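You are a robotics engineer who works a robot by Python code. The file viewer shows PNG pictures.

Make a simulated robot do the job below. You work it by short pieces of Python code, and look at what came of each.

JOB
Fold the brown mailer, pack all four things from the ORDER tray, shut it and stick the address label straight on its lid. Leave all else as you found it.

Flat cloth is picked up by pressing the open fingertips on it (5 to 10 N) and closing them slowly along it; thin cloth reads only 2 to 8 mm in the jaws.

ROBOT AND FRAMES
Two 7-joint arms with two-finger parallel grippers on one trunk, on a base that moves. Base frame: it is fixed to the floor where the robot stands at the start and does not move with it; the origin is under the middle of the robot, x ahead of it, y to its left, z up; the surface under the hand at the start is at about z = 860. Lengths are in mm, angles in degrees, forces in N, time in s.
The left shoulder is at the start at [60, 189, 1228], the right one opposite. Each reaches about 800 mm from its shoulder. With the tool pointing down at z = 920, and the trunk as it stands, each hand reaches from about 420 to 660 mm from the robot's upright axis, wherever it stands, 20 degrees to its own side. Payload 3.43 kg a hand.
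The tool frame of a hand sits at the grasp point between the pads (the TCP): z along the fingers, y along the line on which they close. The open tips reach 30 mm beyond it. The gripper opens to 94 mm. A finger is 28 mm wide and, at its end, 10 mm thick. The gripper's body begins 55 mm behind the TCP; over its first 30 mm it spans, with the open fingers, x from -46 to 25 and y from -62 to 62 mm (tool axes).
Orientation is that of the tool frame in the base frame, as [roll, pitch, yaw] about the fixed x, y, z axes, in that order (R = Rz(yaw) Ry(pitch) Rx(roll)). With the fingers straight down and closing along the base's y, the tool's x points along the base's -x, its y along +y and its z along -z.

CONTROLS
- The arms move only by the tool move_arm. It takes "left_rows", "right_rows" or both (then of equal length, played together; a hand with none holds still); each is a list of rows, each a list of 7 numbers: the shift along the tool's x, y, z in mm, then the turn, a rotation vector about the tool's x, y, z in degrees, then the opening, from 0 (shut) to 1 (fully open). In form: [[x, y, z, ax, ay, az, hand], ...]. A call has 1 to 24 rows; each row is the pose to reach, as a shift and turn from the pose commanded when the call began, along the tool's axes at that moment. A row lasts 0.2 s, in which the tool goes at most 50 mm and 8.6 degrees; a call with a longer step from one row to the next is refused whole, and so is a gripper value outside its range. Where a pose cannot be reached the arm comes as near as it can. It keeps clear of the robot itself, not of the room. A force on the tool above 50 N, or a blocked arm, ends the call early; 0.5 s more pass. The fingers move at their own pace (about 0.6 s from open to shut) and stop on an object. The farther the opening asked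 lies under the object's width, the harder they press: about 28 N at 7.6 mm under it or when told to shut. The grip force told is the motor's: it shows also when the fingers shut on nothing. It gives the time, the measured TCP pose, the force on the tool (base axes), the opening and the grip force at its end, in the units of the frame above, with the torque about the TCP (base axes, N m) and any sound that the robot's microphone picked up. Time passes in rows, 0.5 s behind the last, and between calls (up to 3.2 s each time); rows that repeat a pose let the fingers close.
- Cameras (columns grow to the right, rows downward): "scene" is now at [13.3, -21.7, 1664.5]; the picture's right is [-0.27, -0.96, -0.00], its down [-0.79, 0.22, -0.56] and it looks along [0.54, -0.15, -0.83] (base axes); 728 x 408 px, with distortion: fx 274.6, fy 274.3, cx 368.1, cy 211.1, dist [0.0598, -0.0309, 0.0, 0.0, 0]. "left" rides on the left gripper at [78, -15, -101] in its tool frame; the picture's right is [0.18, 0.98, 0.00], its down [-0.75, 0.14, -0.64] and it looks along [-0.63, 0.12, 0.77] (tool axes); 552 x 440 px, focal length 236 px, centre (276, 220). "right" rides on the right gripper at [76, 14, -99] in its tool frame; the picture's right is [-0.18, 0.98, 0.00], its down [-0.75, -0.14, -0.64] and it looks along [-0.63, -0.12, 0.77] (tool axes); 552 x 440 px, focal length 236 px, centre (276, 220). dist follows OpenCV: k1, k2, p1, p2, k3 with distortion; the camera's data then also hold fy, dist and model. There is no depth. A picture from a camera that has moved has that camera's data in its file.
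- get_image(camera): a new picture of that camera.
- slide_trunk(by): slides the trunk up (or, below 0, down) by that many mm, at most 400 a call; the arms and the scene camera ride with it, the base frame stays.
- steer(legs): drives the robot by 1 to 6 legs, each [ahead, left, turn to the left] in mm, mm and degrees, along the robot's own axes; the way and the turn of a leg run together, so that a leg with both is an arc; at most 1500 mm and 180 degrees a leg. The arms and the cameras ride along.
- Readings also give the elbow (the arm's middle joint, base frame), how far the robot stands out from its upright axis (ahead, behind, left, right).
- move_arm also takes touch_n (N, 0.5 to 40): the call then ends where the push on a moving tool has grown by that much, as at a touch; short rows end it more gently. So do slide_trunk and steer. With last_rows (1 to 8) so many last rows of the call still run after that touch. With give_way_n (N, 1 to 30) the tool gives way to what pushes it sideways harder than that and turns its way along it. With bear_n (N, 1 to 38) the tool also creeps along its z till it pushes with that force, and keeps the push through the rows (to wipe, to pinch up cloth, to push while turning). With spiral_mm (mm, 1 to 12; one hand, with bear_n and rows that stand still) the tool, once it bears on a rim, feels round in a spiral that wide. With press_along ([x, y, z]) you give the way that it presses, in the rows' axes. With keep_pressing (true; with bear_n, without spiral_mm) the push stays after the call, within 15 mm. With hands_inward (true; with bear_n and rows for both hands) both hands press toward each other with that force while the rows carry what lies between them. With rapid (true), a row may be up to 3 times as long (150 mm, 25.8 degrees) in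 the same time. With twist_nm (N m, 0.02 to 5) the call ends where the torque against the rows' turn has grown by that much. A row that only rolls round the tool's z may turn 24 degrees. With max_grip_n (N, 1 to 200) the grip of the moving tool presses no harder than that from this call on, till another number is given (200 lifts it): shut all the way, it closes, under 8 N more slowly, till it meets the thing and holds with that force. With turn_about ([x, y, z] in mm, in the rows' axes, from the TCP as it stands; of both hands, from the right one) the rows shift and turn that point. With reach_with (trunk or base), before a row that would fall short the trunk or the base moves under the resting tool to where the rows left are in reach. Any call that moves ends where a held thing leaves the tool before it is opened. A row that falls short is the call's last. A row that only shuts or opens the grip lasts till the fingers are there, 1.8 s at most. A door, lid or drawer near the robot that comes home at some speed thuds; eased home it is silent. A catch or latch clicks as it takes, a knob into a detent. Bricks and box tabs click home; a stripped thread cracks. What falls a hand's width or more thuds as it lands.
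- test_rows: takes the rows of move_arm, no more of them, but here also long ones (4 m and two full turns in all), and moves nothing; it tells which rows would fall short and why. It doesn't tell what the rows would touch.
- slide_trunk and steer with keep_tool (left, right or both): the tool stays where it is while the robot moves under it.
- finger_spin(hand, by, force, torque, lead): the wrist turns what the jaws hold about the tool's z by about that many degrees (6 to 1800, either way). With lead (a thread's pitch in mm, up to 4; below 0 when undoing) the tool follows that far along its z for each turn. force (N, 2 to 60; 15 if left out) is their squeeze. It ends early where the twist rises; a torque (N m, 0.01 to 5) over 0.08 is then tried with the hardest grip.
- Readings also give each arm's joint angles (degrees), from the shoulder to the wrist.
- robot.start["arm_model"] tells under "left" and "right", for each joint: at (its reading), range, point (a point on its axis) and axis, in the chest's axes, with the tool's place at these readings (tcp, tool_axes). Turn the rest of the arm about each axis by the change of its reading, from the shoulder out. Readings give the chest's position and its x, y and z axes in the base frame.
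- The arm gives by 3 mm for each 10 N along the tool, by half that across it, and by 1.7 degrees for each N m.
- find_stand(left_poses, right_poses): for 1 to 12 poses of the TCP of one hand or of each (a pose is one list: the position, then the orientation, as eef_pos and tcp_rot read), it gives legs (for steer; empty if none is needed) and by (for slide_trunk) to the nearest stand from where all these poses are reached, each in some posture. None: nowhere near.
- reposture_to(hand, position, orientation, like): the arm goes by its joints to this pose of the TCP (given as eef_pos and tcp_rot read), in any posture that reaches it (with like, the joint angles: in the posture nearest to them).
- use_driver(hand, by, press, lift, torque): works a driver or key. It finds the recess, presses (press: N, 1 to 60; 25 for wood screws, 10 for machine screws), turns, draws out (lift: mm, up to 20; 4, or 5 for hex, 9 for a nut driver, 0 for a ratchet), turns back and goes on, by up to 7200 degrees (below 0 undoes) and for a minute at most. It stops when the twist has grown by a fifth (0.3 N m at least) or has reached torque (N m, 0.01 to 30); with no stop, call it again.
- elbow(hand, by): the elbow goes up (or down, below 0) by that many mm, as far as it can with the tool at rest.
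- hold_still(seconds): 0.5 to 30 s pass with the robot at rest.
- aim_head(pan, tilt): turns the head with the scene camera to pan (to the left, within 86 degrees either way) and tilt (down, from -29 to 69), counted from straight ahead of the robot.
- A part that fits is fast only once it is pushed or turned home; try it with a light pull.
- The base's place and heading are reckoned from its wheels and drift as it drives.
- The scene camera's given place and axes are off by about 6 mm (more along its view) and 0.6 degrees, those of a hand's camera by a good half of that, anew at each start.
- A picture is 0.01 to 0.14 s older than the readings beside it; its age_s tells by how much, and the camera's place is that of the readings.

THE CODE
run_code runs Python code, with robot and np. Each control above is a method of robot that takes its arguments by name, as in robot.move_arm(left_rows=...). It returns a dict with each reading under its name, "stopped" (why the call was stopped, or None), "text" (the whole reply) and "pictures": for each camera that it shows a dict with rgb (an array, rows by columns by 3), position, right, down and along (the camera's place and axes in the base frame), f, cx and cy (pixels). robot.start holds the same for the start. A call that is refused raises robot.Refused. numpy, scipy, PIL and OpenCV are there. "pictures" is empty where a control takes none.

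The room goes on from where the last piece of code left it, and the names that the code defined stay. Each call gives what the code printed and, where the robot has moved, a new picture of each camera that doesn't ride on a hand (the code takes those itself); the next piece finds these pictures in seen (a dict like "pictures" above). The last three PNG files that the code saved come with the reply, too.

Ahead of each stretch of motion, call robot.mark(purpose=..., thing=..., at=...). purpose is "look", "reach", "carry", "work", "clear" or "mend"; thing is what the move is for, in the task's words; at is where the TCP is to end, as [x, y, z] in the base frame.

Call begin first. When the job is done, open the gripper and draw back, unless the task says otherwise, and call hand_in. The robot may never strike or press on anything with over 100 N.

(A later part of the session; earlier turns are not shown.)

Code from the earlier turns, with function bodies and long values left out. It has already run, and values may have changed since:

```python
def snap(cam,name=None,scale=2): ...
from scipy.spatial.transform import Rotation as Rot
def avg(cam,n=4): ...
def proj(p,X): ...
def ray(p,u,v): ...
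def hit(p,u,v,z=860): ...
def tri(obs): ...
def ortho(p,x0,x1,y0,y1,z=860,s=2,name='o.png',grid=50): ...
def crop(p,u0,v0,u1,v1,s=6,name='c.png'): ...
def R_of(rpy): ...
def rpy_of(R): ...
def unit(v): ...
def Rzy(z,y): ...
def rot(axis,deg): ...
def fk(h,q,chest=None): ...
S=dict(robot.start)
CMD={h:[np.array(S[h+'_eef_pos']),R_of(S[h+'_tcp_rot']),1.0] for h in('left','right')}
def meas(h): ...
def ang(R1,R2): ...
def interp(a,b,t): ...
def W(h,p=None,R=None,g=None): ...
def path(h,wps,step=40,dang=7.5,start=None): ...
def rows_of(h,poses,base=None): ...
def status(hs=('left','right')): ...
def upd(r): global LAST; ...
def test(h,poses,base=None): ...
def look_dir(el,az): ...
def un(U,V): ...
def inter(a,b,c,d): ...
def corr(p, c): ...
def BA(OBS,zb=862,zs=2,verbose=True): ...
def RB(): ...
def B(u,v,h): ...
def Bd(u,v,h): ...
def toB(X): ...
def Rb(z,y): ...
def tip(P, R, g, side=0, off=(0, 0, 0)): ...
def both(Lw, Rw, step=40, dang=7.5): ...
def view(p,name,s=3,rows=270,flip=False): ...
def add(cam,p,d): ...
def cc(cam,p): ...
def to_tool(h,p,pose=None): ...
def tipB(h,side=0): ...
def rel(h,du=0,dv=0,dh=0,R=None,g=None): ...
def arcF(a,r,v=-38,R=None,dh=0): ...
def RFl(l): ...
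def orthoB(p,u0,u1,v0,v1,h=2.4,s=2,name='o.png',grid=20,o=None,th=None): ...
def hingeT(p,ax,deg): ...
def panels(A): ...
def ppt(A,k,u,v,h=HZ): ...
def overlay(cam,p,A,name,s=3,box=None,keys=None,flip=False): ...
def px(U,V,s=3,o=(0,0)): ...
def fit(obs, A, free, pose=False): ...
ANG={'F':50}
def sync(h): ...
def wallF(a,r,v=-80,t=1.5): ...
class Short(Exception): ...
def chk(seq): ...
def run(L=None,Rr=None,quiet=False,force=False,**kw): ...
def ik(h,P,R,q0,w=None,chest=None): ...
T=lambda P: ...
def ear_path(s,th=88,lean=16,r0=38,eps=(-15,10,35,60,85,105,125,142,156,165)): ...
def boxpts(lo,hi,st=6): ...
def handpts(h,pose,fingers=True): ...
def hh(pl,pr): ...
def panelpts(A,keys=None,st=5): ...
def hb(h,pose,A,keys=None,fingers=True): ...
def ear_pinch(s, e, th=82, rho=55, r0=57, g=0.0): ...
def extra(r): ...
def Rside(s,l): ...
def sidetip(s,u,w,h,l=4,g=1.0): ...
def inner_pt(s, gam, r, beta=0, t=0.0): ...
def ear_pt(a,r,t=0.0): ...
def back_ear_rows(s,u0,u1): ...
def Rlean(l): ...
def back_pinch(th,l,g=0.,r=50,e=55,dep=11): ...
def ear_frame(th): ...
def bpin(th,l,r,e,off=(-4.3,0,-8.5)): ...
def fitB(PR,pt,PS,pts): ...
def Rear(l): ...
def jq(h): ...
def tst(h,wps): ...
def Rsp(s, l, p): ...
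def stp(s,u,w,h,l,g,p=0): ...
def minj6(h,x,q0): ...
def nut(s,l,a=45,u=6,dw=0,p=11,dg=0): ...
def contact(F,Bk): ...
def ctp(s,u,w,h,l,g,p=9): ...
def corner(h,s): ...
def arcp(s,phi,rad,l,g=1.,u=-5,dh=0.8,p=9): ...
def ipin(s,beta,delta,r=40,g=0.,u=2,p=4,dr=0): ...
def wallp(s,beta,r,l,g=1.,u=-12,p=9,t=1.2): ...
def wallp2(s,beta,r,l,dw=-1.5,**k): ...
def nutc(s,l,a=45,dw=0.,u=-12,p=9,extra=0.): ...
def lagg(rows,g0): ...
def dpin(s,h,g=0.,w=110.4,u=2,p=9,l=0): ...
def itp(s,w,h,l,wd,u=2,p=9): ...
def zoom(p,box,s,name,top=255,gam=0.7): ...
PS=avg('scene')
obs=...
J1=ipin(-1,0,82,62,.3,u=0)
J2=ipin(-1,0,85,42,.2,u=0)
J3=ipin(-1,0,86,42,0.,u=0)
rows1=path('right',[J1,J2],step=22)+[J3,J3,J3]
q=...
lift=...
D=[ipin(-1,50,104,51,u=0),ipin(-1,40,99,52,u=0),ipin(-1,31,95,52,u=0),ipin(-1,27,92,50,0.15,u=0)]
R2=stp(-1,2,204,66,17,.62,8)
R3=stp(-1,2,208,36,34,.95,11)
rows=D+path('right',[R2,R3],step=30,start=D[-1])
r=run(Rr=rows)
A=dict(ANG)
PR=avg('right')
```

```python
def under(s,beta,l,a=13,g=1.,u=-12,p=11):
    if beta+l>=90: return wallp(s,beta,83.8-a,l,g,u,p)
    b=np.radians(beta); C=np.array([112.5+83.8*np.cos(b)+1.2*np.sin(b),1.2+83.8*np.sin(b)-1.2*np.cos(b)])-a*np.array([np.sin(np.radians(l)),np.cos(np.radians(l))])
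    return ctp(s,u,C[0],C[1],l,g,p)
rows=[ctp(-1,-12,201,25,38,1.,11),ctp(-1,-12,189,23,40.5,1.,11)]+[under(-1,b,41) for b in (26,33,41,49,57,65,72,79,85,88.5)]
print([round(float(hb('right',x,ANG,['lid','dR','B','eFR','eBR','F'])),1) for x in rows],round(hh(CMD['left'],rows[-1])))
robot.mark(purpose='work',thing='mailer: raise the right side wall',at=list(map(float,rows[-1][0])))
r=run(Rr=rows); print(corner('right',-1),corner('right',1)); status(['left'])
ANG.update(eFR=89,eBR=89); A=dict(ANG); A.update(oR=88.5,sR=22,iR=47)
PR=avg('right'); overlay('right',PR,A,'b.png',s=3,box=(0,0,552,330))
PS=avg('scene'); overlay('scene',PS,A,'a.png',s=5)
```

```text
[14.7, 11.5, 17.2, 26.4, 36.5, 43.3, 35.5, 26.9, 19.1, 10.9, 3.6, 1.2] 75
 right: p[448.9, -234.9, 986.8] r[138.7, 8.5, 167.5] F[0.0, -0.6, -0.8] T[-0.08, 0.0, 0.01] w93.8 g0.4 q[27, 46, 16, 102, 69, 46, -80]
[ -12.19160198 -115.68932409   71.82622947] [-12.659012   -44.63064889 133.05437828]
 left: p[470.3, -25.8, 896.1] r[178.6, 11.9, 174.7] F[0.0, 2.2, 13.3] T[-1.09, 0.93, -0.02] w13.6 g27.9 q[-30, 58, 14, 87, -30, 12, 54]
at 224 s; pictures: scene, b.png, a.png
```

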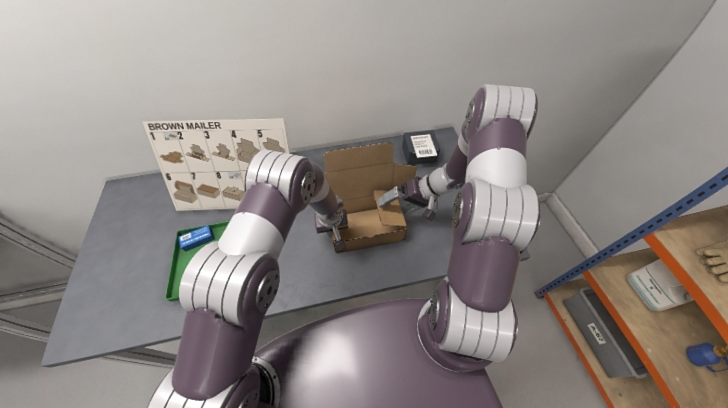

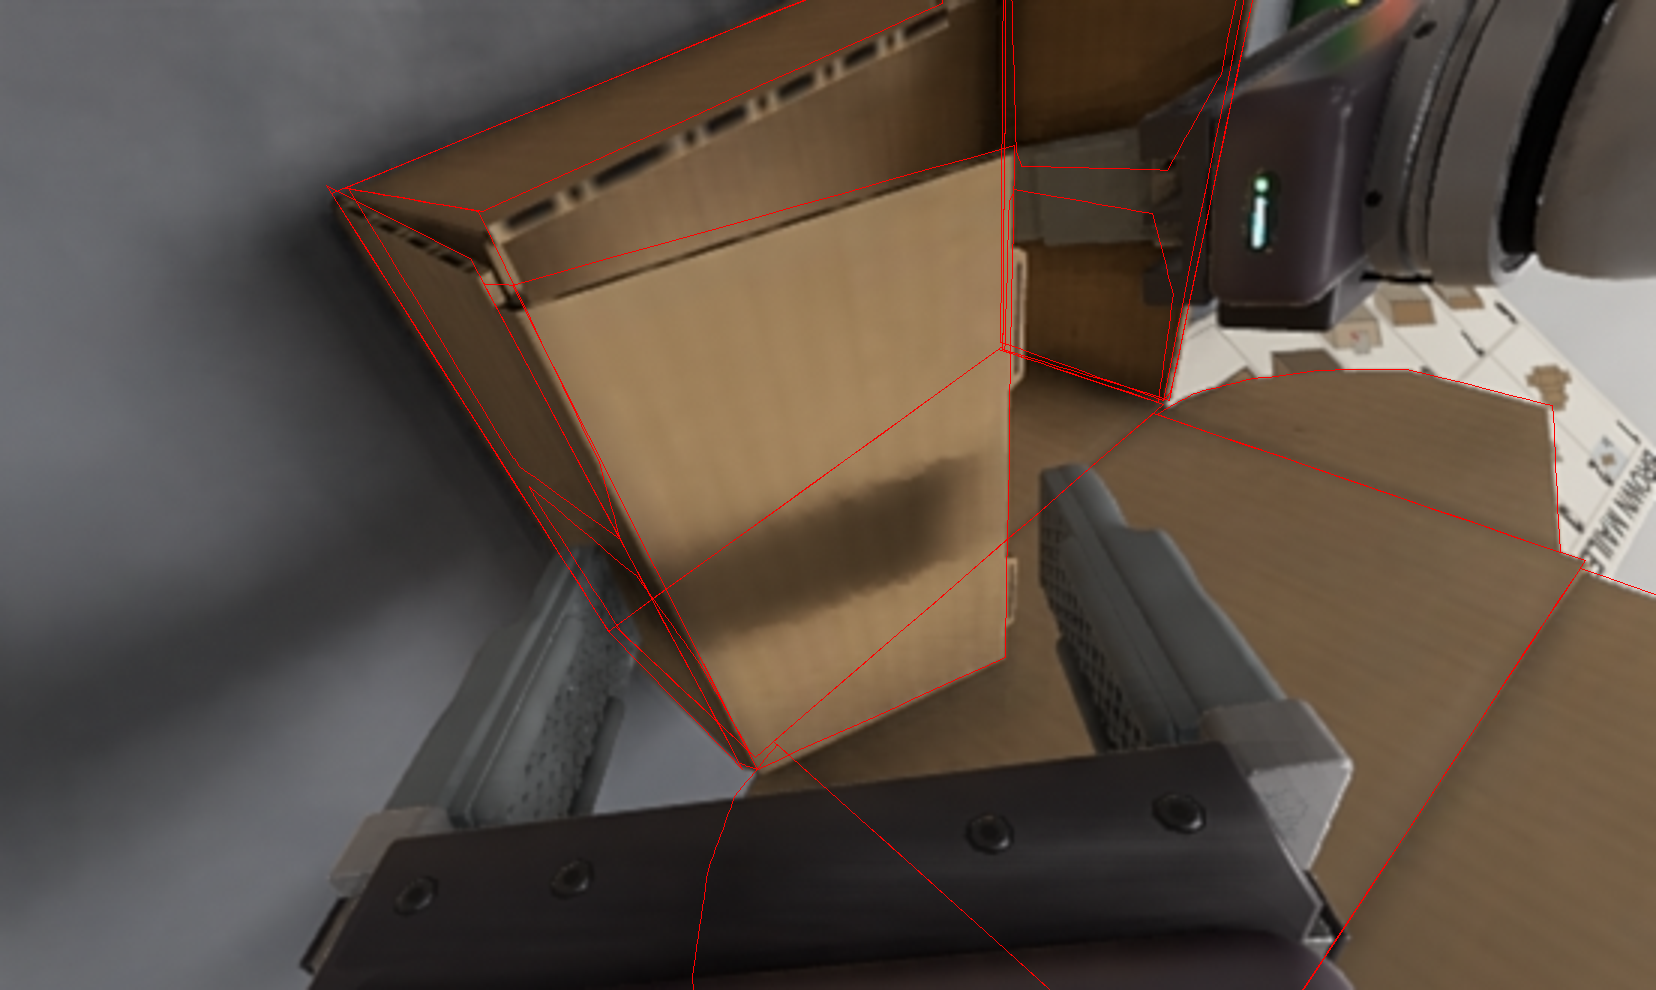

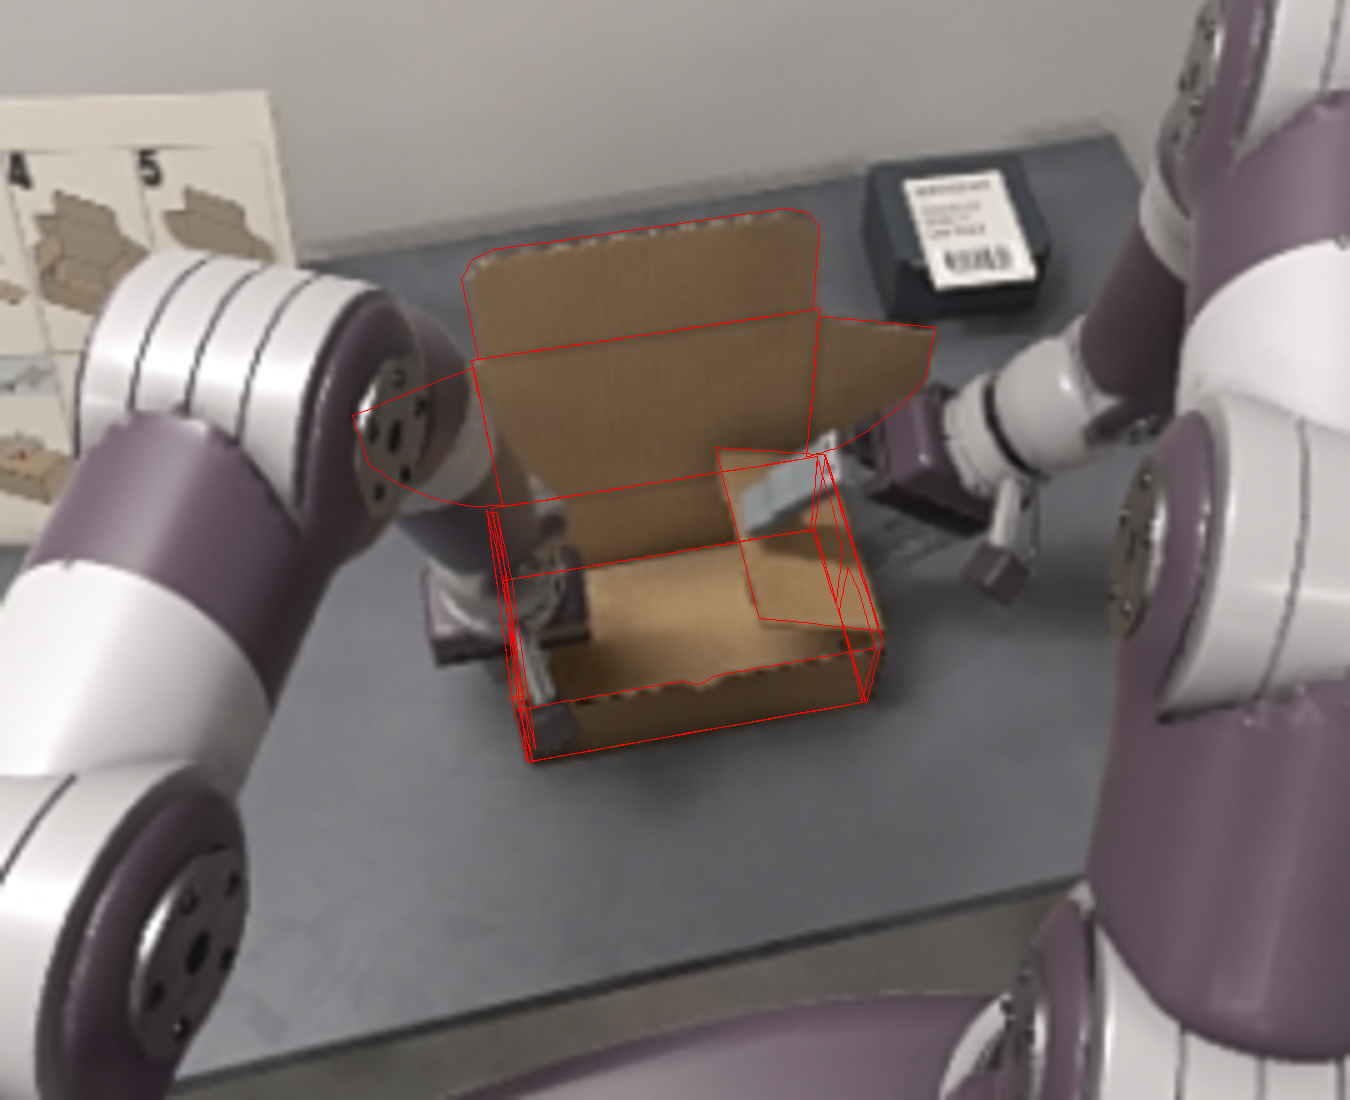

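```python
roll=[ctp(-1,-12,114.6,68,41,84/94,11),ctp(-1,-12,114.3,60,41,76/94,11),ctp(-1,-12,114,51,40,70/94,11),ctp(-1,-12,114,44,38,63/94,11)]+[nutc(-1,l,p=11) for l in (34,29.5,25,21,17,13,9.5)]
deep=[stp(-1,2,114.8,30,7,23/94,11),stp(-1,2,116,21,4,23/94,11),stp(-1,2,118,14.5,1,19.5/94,11)]
rows=lagg(roll+deep,1.)
print([round(x[2]*94) for x in rows],round(hh(CMD['left'],rows[-1])))
robot.mark(purpose='work',thing='mailer: roll the right inner wall in',at=list(map(float,rows[-1][0])))
r=run(Rr=rows); print(tipB('right',-1),tipB('right',1)); status(['left'])
ANG.update(eFR=90,eBR=90); A=dict(ANG); A.update(oR=90,sR=65,iR=108)
PR=avg('right'); overlay('right',PR,A,'b.png',s=3,box=(0,0,552,330))
```

```text
[94, 84, 76, 70, 63, 57, 52, 46, 40, 35, 29, 23, 23, 23, 20] 80
 right: p[448.0, -241.4, 904.5] r[179.0, 11.1, 174.6] F[-0.7, 1.7, 4.2] T[0.18, -0.01, -0.04] w19.7 g2.2 q[9, 41, 34, 94, 85, 2, -88]
[   1.13548209 -116.97016913   14.89701345] [  1.04240603 -97.27327823  15.23439405]
 left: p[470.0, -25.8, 896.1] r[178.6, 11.7, 174.7] F[-0.8, 2.6, 13.6] T[-1.18, 0.18, 0.07] w13.6 g27.9 q[-30, 58, 14, 87, -30, 12, 54]
at 228 s; pictures: scene, b.png
```

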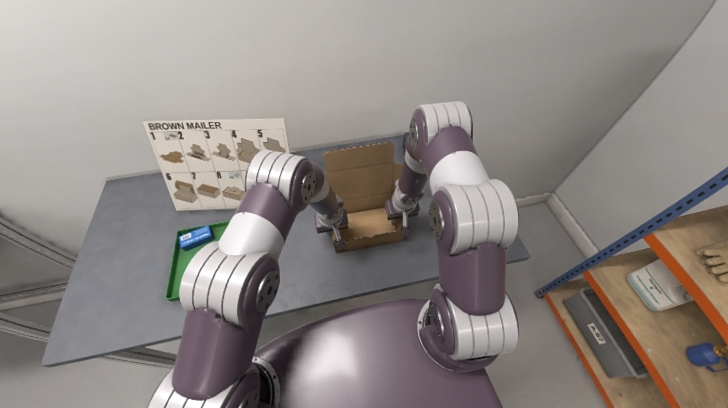

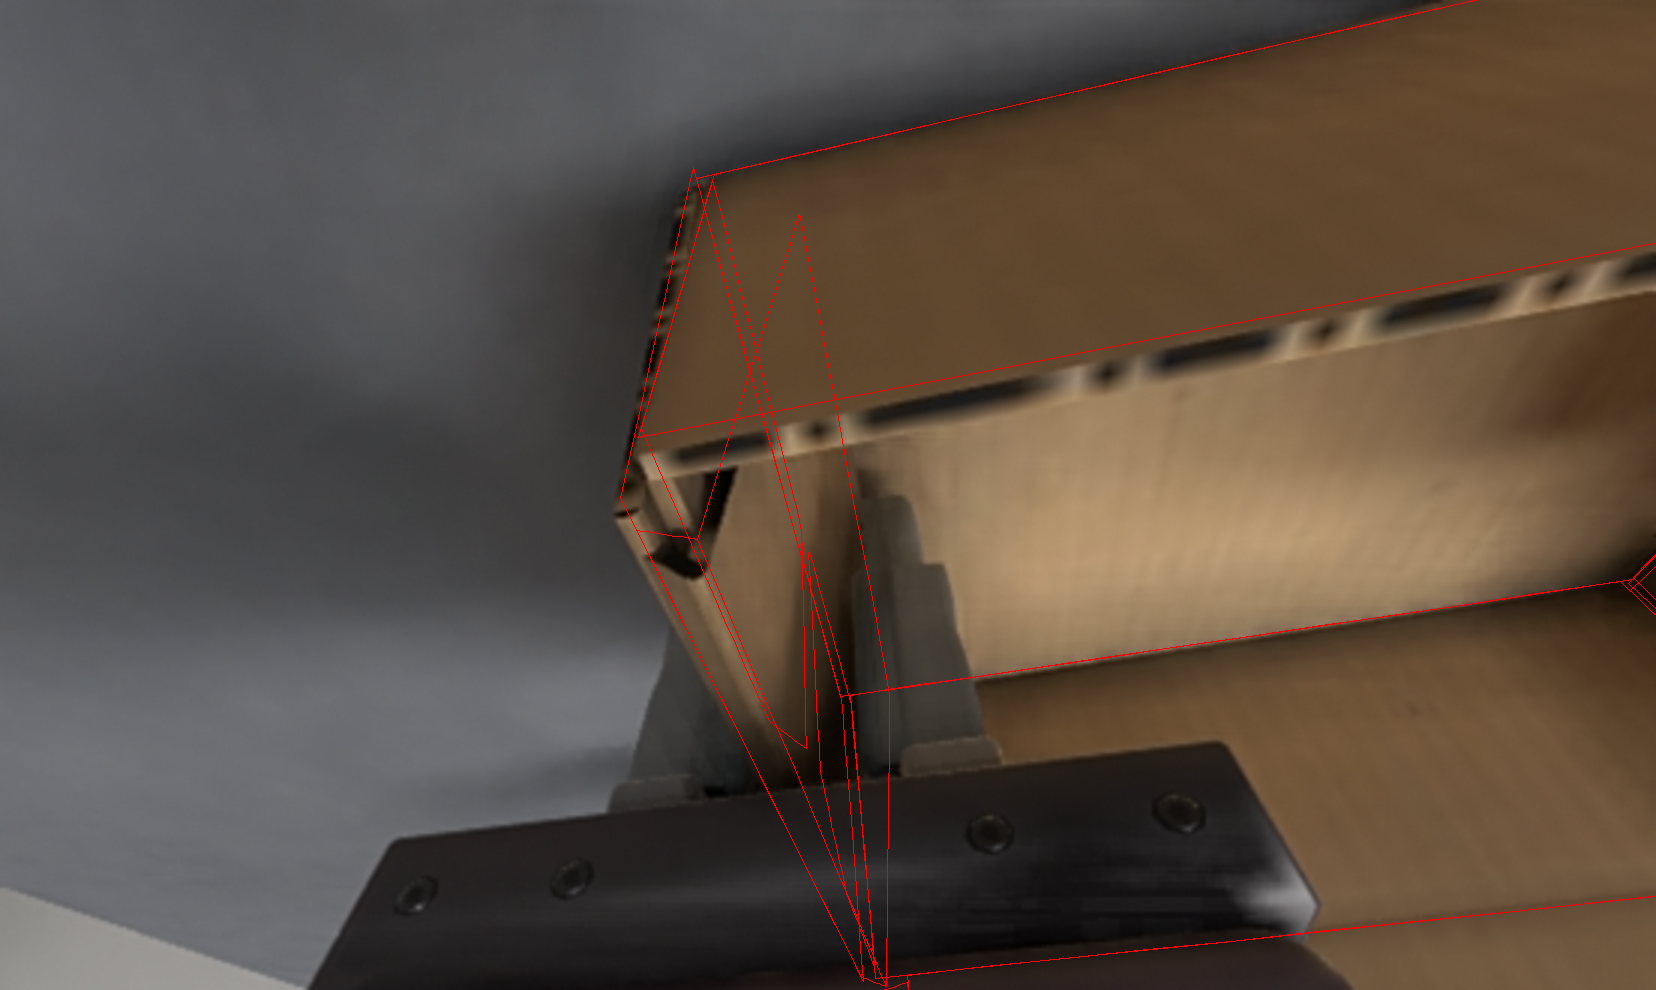

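```python
rows=[dpin(-1,14,.14,w=109,p=11),dpin(-1,14,0,w=110,p=11,l=-1),dpin(-1,14.5,0,w=111,p=11,l=-2.5),dpin(-1,14.5,0,w=112.3,p=11,l=-4),dpin(-1,13.5,0,w=113,p=11,l=-5),dpin(-1,12,0,w=113,p=11,l=-5)]
robot.mark(purpose='work',thing='mailer: press the right inner wall out against the ears',at=list(map(float,rows[-1][0])))
r=run(Rr=rows); print(tipB('right',-1),tipB('right',1)); status(['left'])
PR=avg('right',10); zoom(PR,(190,120,330,230),9,'b.png',150,.8)
q=cc('right',PR); print([(proj(q,B(u,v,2.4))-[190,120]+.5)*9 for u,v in((-23,-104.7),(-35,-104.7),(23,-104.7))])
```

```text
right off by [-0.7 -0.5  2.3] mm, 1.7 deg
 right: p[448.0, -244.7, 903.6] r[-176.6, 10.9, 175.6] F[1.8, -6.9, 5.7] T[1.14, -0.43, 0.06] w14.6 g24.6 q[7, 42, 33, 95, 85, -3, -87]
[   1.38055191 -119.89782325   14.6182169 ] [   1.27000955 -105.32302128   13.76796531]
 left: p[470.0, -24.9, 896.0] r[178.6, 11.7, 174.7] F[-0.4, 3.2, 14.7] T[-1.14, 1.09, 0.02] w13.6 g28.4 q[-30, 58, 14, 87, -30, 12, 54]
[array([797.191434  , 212.89156982]), array([766.3318739 ,  50.64797344]), array([886.59682676, 682.93885532])]
at 229 s; pictures: scene, b.png
```

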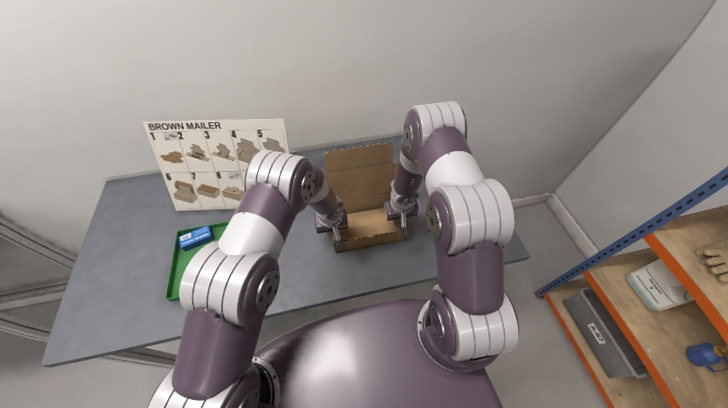

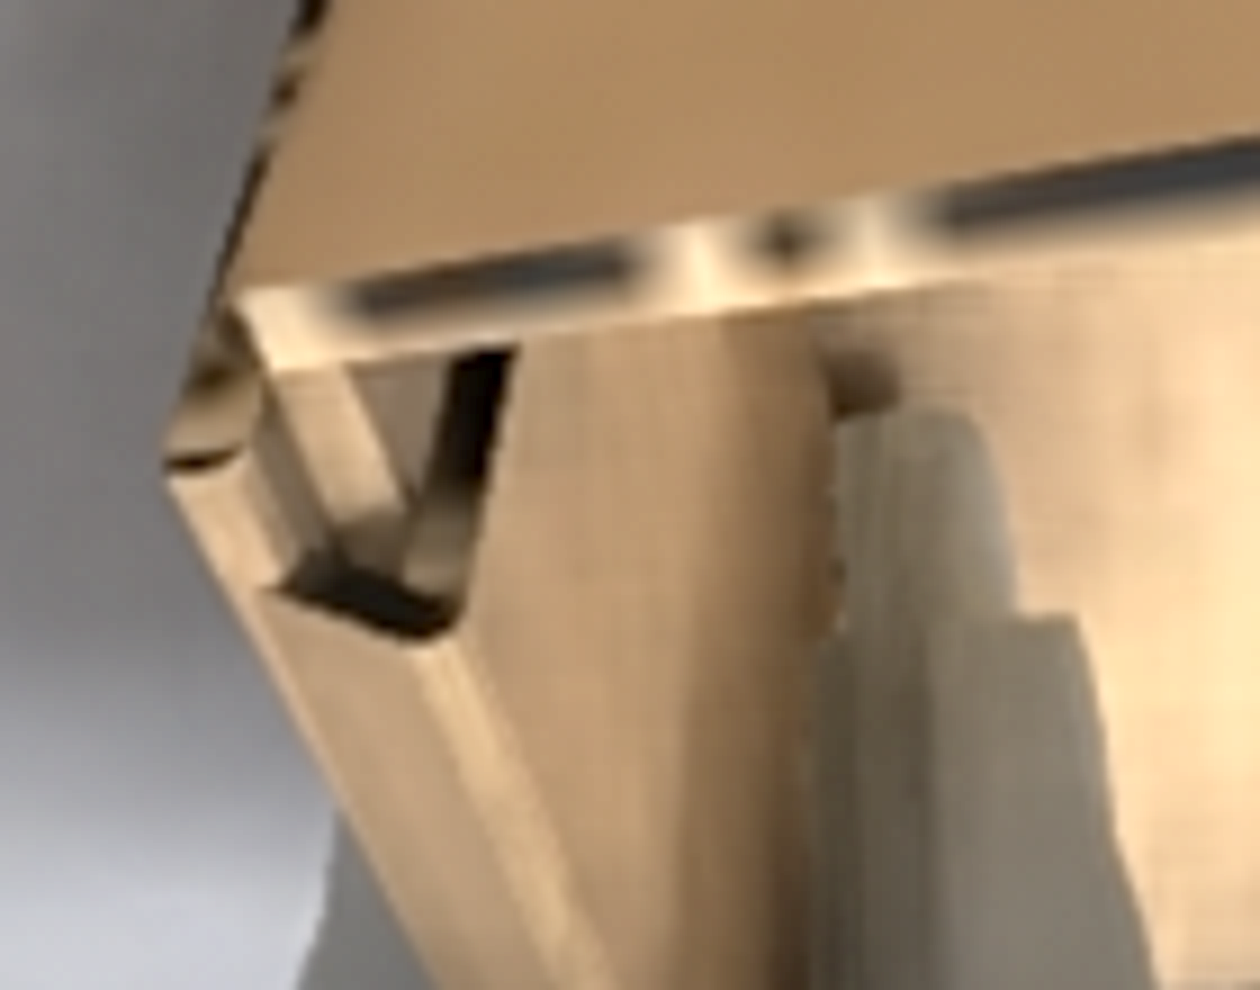

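```python
rows=[dpin(-1,11,0,w=113.6,p=11,l=-4.5),dpin(-1,9,0,w=113.8,p=11,l=-4)]+[dpin(-1,7,0,w=113.8,p=11,l=-4)]*7
robot.mark(purpose='work',thing='mailer: press the top of the right wall down so that its tabs drop in',at=list(map(float,rows[-1][0])))
r=run(Rr=rows,max_grip_n=7,bear_n=37); print(tipB('right',-1),tipB('right',1)); status(['left'])
PR=avg('right',10); zoom(PR,(190,120,330,240),9,'b.png',150,.8)
```

```text
right: p[448.4, -245.0, 895.9] r[-176.2, 10.6, 175.3] F[0.2, -3.8, 41.9] T[0.61, 1.48, 0.01] w16.1 g6.7 q[7, 44, 32, 94, 85, -3, -86]
[   1.60060599 -121.14468848    7.00117078] [   1.57867954 -105.07890078    5.95236914]
 left: p[469.9, -24.9, 896.1] r[178.6, 11.7, 174.7] F[3.7, 1.5, 11.1] T[-1.06, 0.19, 0.16] w13.6 g28.1 q[-30, 58, 14, 87, -29, 13, 53]
at 231 s; pictures: scene, b.png
```

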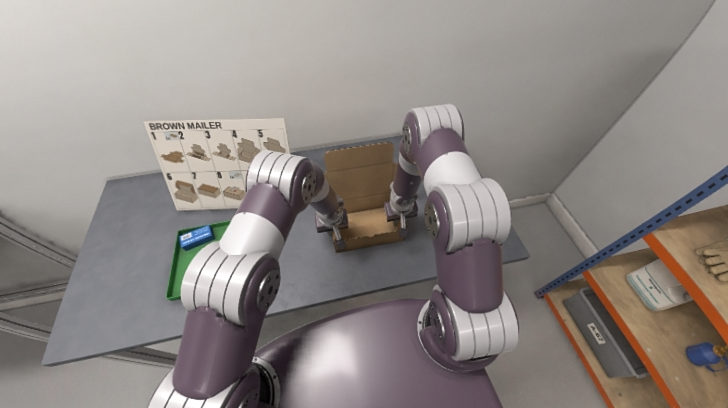

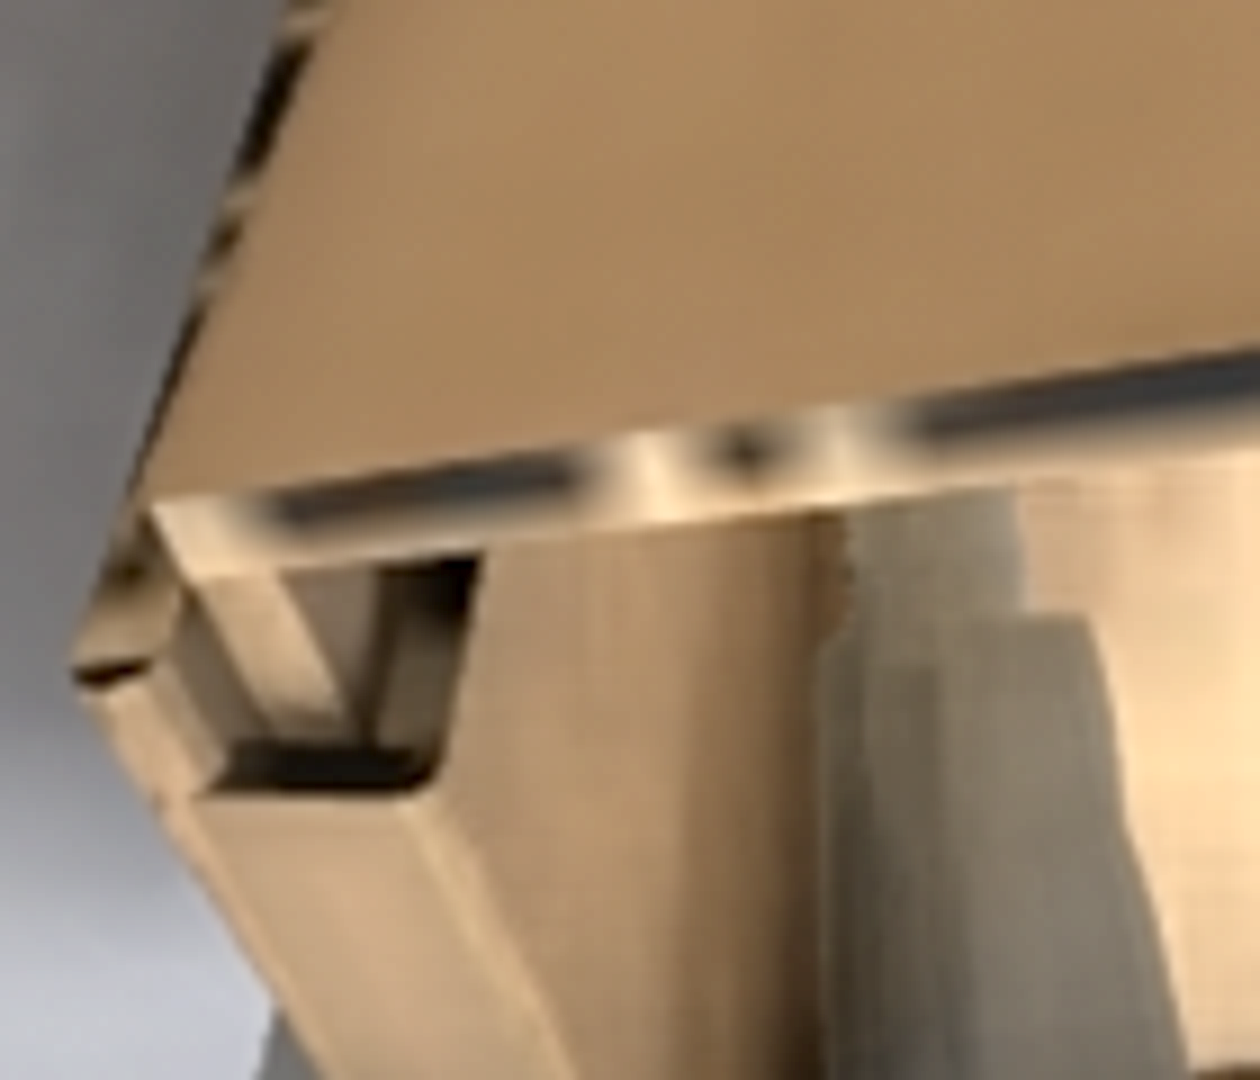

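```python
print([l for l in r['text'].split('\n') if 'heard' in l])
c=CMD['right']; rows=[[c[0]+Bd(0,-dw,0),c[1],0.] for dw in (0,0,.5,1,1,1,1)]
r=run(Rr=rows,max_grip_n=200,bear_n=16); print(tipB('right',-1),tipB('right',1)); status(['left'])
PR=avg('right',10); zoom(PR,(190,120,330,240),9,'b.png',150,.8)
```

```text
[]
 right: p[448.1, -244.5, 895.9] r[-177.7, 10.5, 175.3] F[2.1, 3.1, 14.4] T[1.22, -0.27, 0.09] w14.2 g27.7 q[7, 44, 32, 94, 84, -2, -86]
[   1.23331789 -118.95345281    6.70628067] [   1.14445294 -104.76479063    6.14595177]
 left: p[470.1, -24.9, 896.1] r[178.5, 11.8, 174.7] F[-1.8, -1.4, 14.7] T[-1.07, 1.11, -0.03] w13.6 g27.7 q[-30, 58, 14, 87, -30, 13, 54]
at 233 s; pictures: scene, b.png
```

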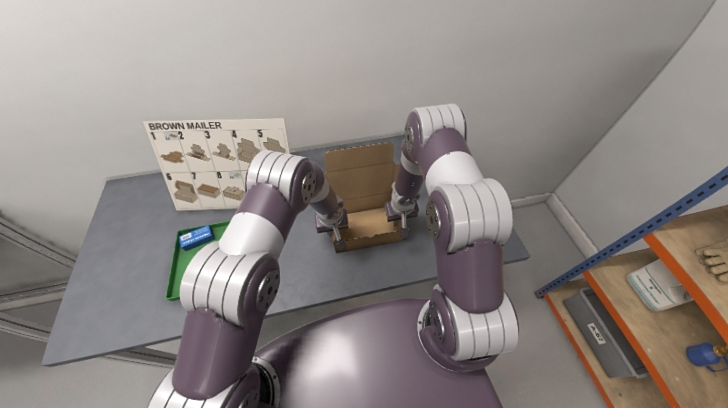

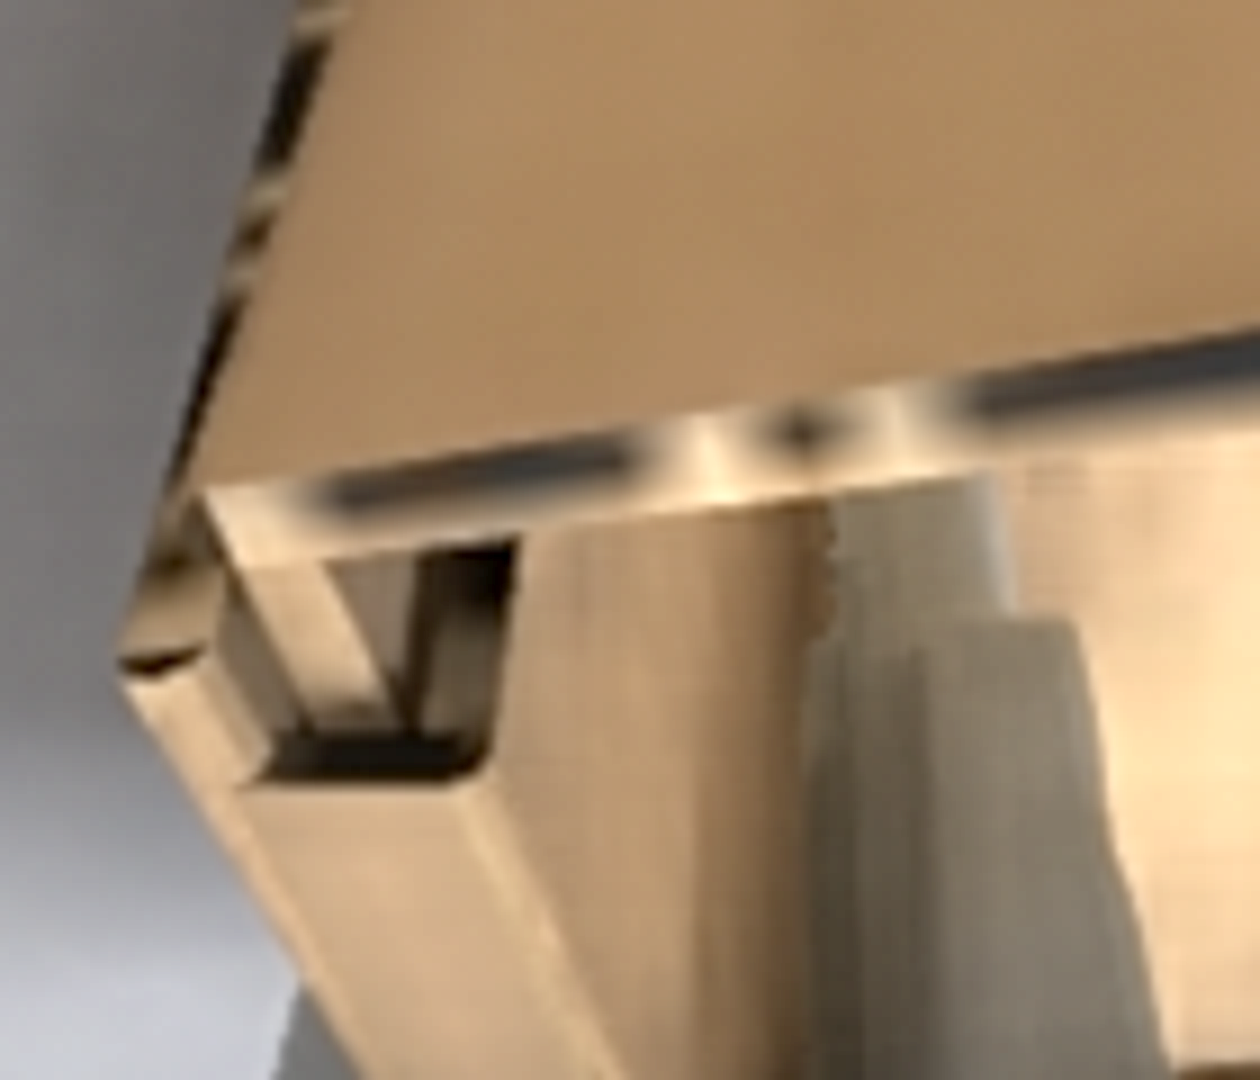

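```python
def hitu(q,uv,u0):
    a=toB(q['position']); b=toB(hit(q,*uv,860)); t=(u0-a[0])/(b[0]-a[0]); return a+(b-a)*t
q=cc('right',PR); o=(190,120)
ref=toB(hit(q,*px(120,672,s=9,o=o),860+85)); print('outer top corner',ref.round(1))
for n,uv in(('strip outer',(245,788)),('strip inner top',(455,788)),('strip under outer',(272,738)),('strip under inner',(410,735))): print(n,hitu(q,px(*uv,s=9,o=o),ref[0]+3.5).round(1))
PL=avg('left',10); zoom(PL,(290,90,400,190),10,'c.png',130,.8)
```

```text
outer top corner [ -70.8 -114.8   85. ]
strip outer [ -67.3 -112.5   86.2]
strip inner top [ -67.3 -106.7   87.1]
strip under outer [ -67.3 -112.1   84.4]
strip under inner [ -67.3 -108.1   85. ]
at 233 s; pictures: c.png
```

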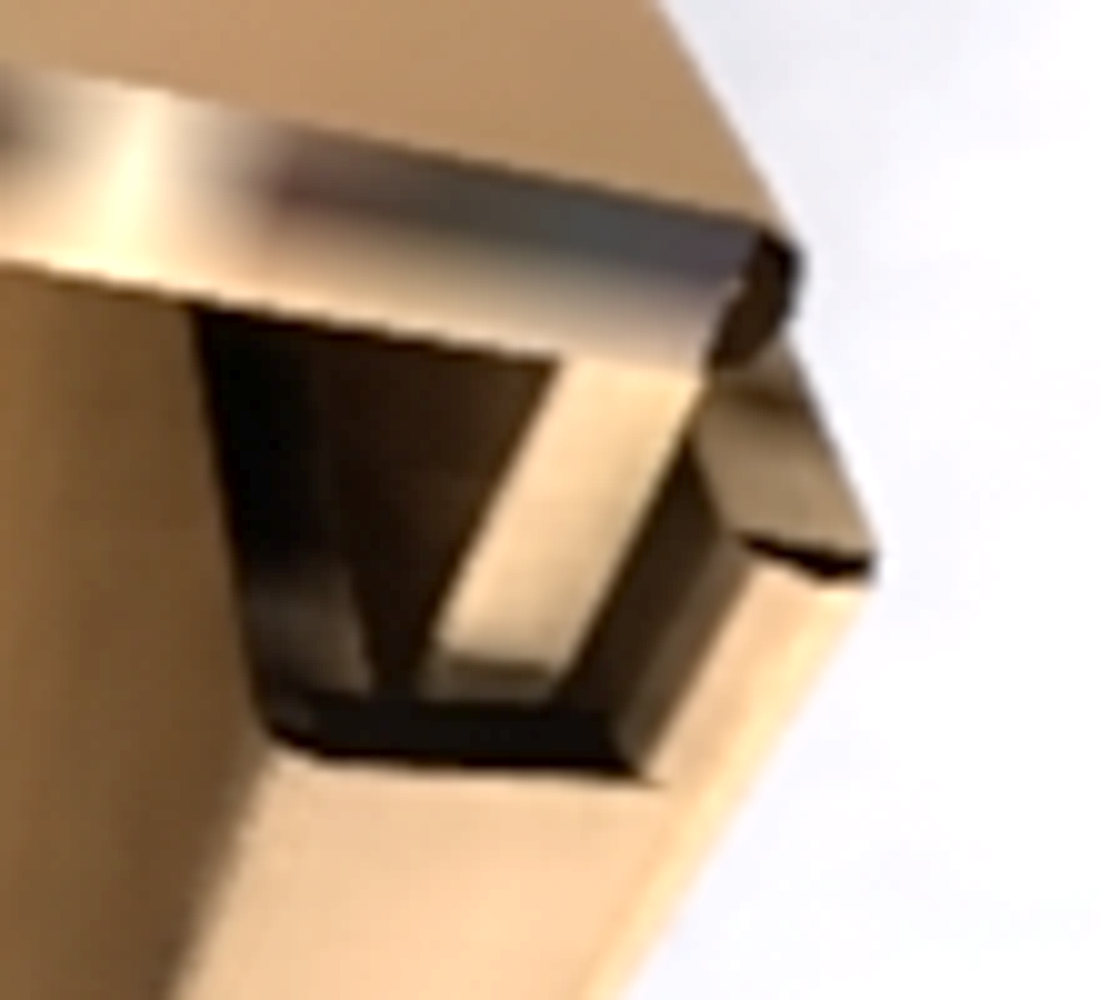

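```python
q=cc('left',PL); o=(290,90)
ref=toB(hit(q,*px(875,570,s=10,o=o),860+85)); print('outer top corner',ref.round(1))
for n,uv in(('strip outer',(660,782)),('strip inner top',(320,762)),('strip under outer',(605,715)),('strip under inner',(370,700))): print(n,hitu(q,px(*uv,s=10,o=o),ref[0]+3.5).round(1))
print(S['left_tcp_rot'],S['right_tcp_rot'])
```

```text
outer top corner [-73.5 113.   85. ]
strip outer [-70.  110.8  86.4]
strip inner top [-70.  104.9  87.4]
strip under outer [-70.  110.1  84.8]
strip under inner [-70.  106.   85.5]
[178.5, 11.8, 174.7] [-177.7, 10.5, 175.3]
at 233 s; pictures: none, as the robot has not moved
```

```python
def avg(cam,n=4):
    rs=[robot.get_image(camera=cam) for _ in range(n)]
    for x in rs:
        if x['text'].strip()!='taken': print('img text:',x['text'][:200])
    ps=[x['pictures'][cam] for x in rs]; p=dict(ps[-1]); p['rgb']=np.mean([q['rgb'].astype(float) for q in ps],0).round().astype(np.uint8)
    return p
c=CMD['right']; tp=c[0]+c[1]@[25,0,-55]
rows=[]
for k in (.3,.6,1,1,1,1,1,1,1,1):
    R=Rot.from_rotvec(Bd(0,1,0)*np.radians(-1.5*k)).as_matrix()@c[1]
    rows.append([tp+Bd(1.5*k,0,0)-R@[25,0,-55],R,0.])
print(np.degrees(np.arcsin(rows[-1][1][:,2]@Bd(1,0,0))))
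r=run(Rr=rows,max_grip_n=12,bear_n=38); print(tipB('right',-1),tipB('right',1)); status(['left'])
PR=avg('right',10); zoom(PR,(190,130,330,250),9,'b.png',150,.8)
```

```text
12.021122734329833
  t 234.0 stopped in row 4 (right hand): the force on the tool passed its limit at 81 N (the readings are from after the stop); the commanded pose is now the measured one
 right: p[449.0, -246.4, 896.6] r[-178.1, 10.2, 175.3] F[1.1, -1.5, 8.1] T[0.54, 0.04, 0.07] w14.2 g11.6 q[8, 43, 32, 94, 83, -1, -86]
[   2.1649892  -120.55333088    7.322046  ] [   2.0555981  -106.36131452    6.85868323]
 left: p[471.4, -26.1, 896.4] r[179.4, 11.6, 175.0] F[2.2, -0.1, 2.9] T[-0.34, 0.48, 0.08] w13.0 g28.2 q[-30, 58, 14, 87, -28, 12, 52]
at 234 s; hardest force stop 81 N; pictures: scene, b.png
```

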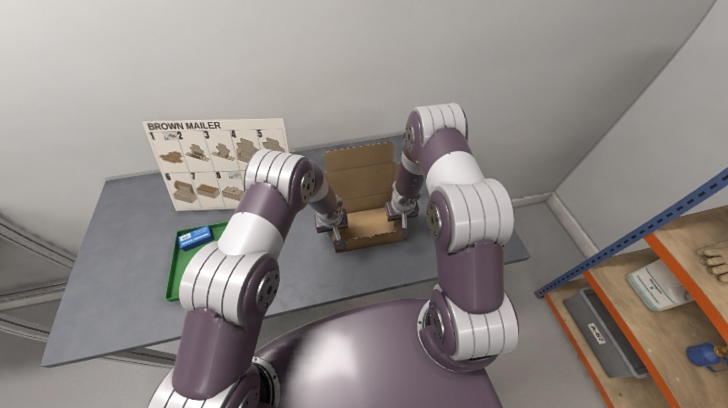

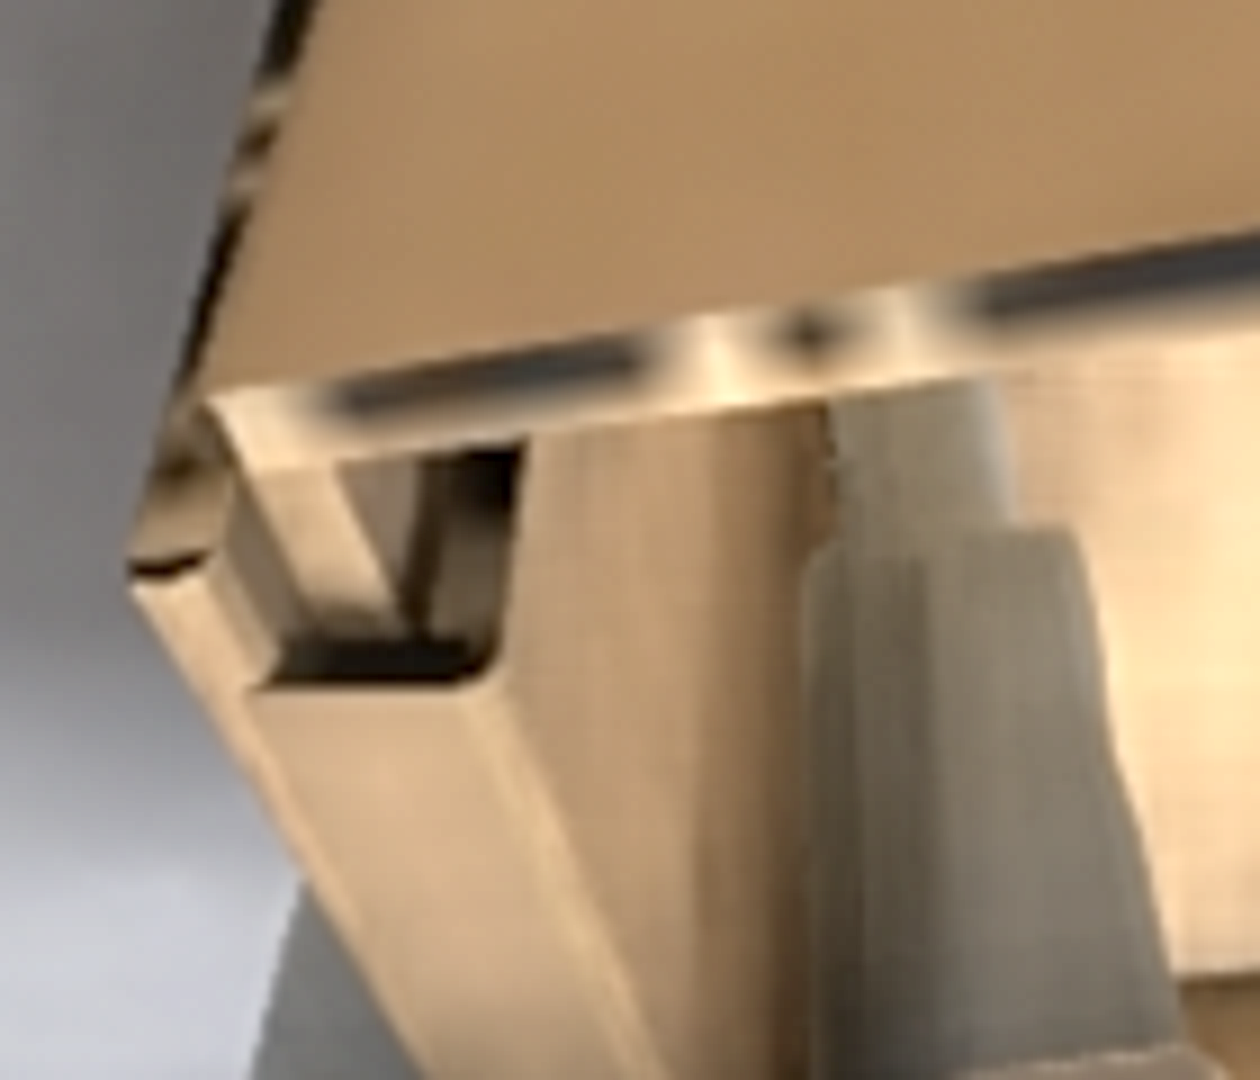

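```python
sync('left'); sync('right')
ANG.update(oR=90,sR=81,iR=99,sL=81,iL=99)
c=CMD['right']
o1=W('right',c[0]+Bd(0,1,1),None,.26)
o2=dpin(-1,40,.3,w=109.5,p=10,l=0); o3=dpin(-1,104,.3,w=109.5,p=9,l=2)
rows=[o1,o1]+path('right',[o2,o3],step=35,start=o1)
robot.mark(purpose='clear',thing='mailer: let go of the right wall',at=list(map(float,o3[0])))
r=run(Rr=rows,max_grip_n=200); status(['left'])
PR=avg('right',8); overlay('right',PR,ANG,'b.png',s=3,box=(0,0,552,330)); zoom(PR,(220,40,340,230),7,'c.png',170,.8)
```

```text
right: p[449.4, -242.8, 990.2] r[178.7, 9.5, 174.4] F[-0.2, -0.5, -0.1] T[0.01, -0.01, 0.0] w28.6 g0.1 q[9, 51, -13, 126, 15, 7, -18]
 left: p[471.4, -28.2, 896.8] r[179.3, 11.5, 174.6] F[-2.2, -0.9, 5.7] T[-0.41, -0.07, -0.01] w12.9 g28.1 q[-30, 58, 14, 87, -27, 12, 51]
at 236 s; pictures: scene, b.png, c.png
```

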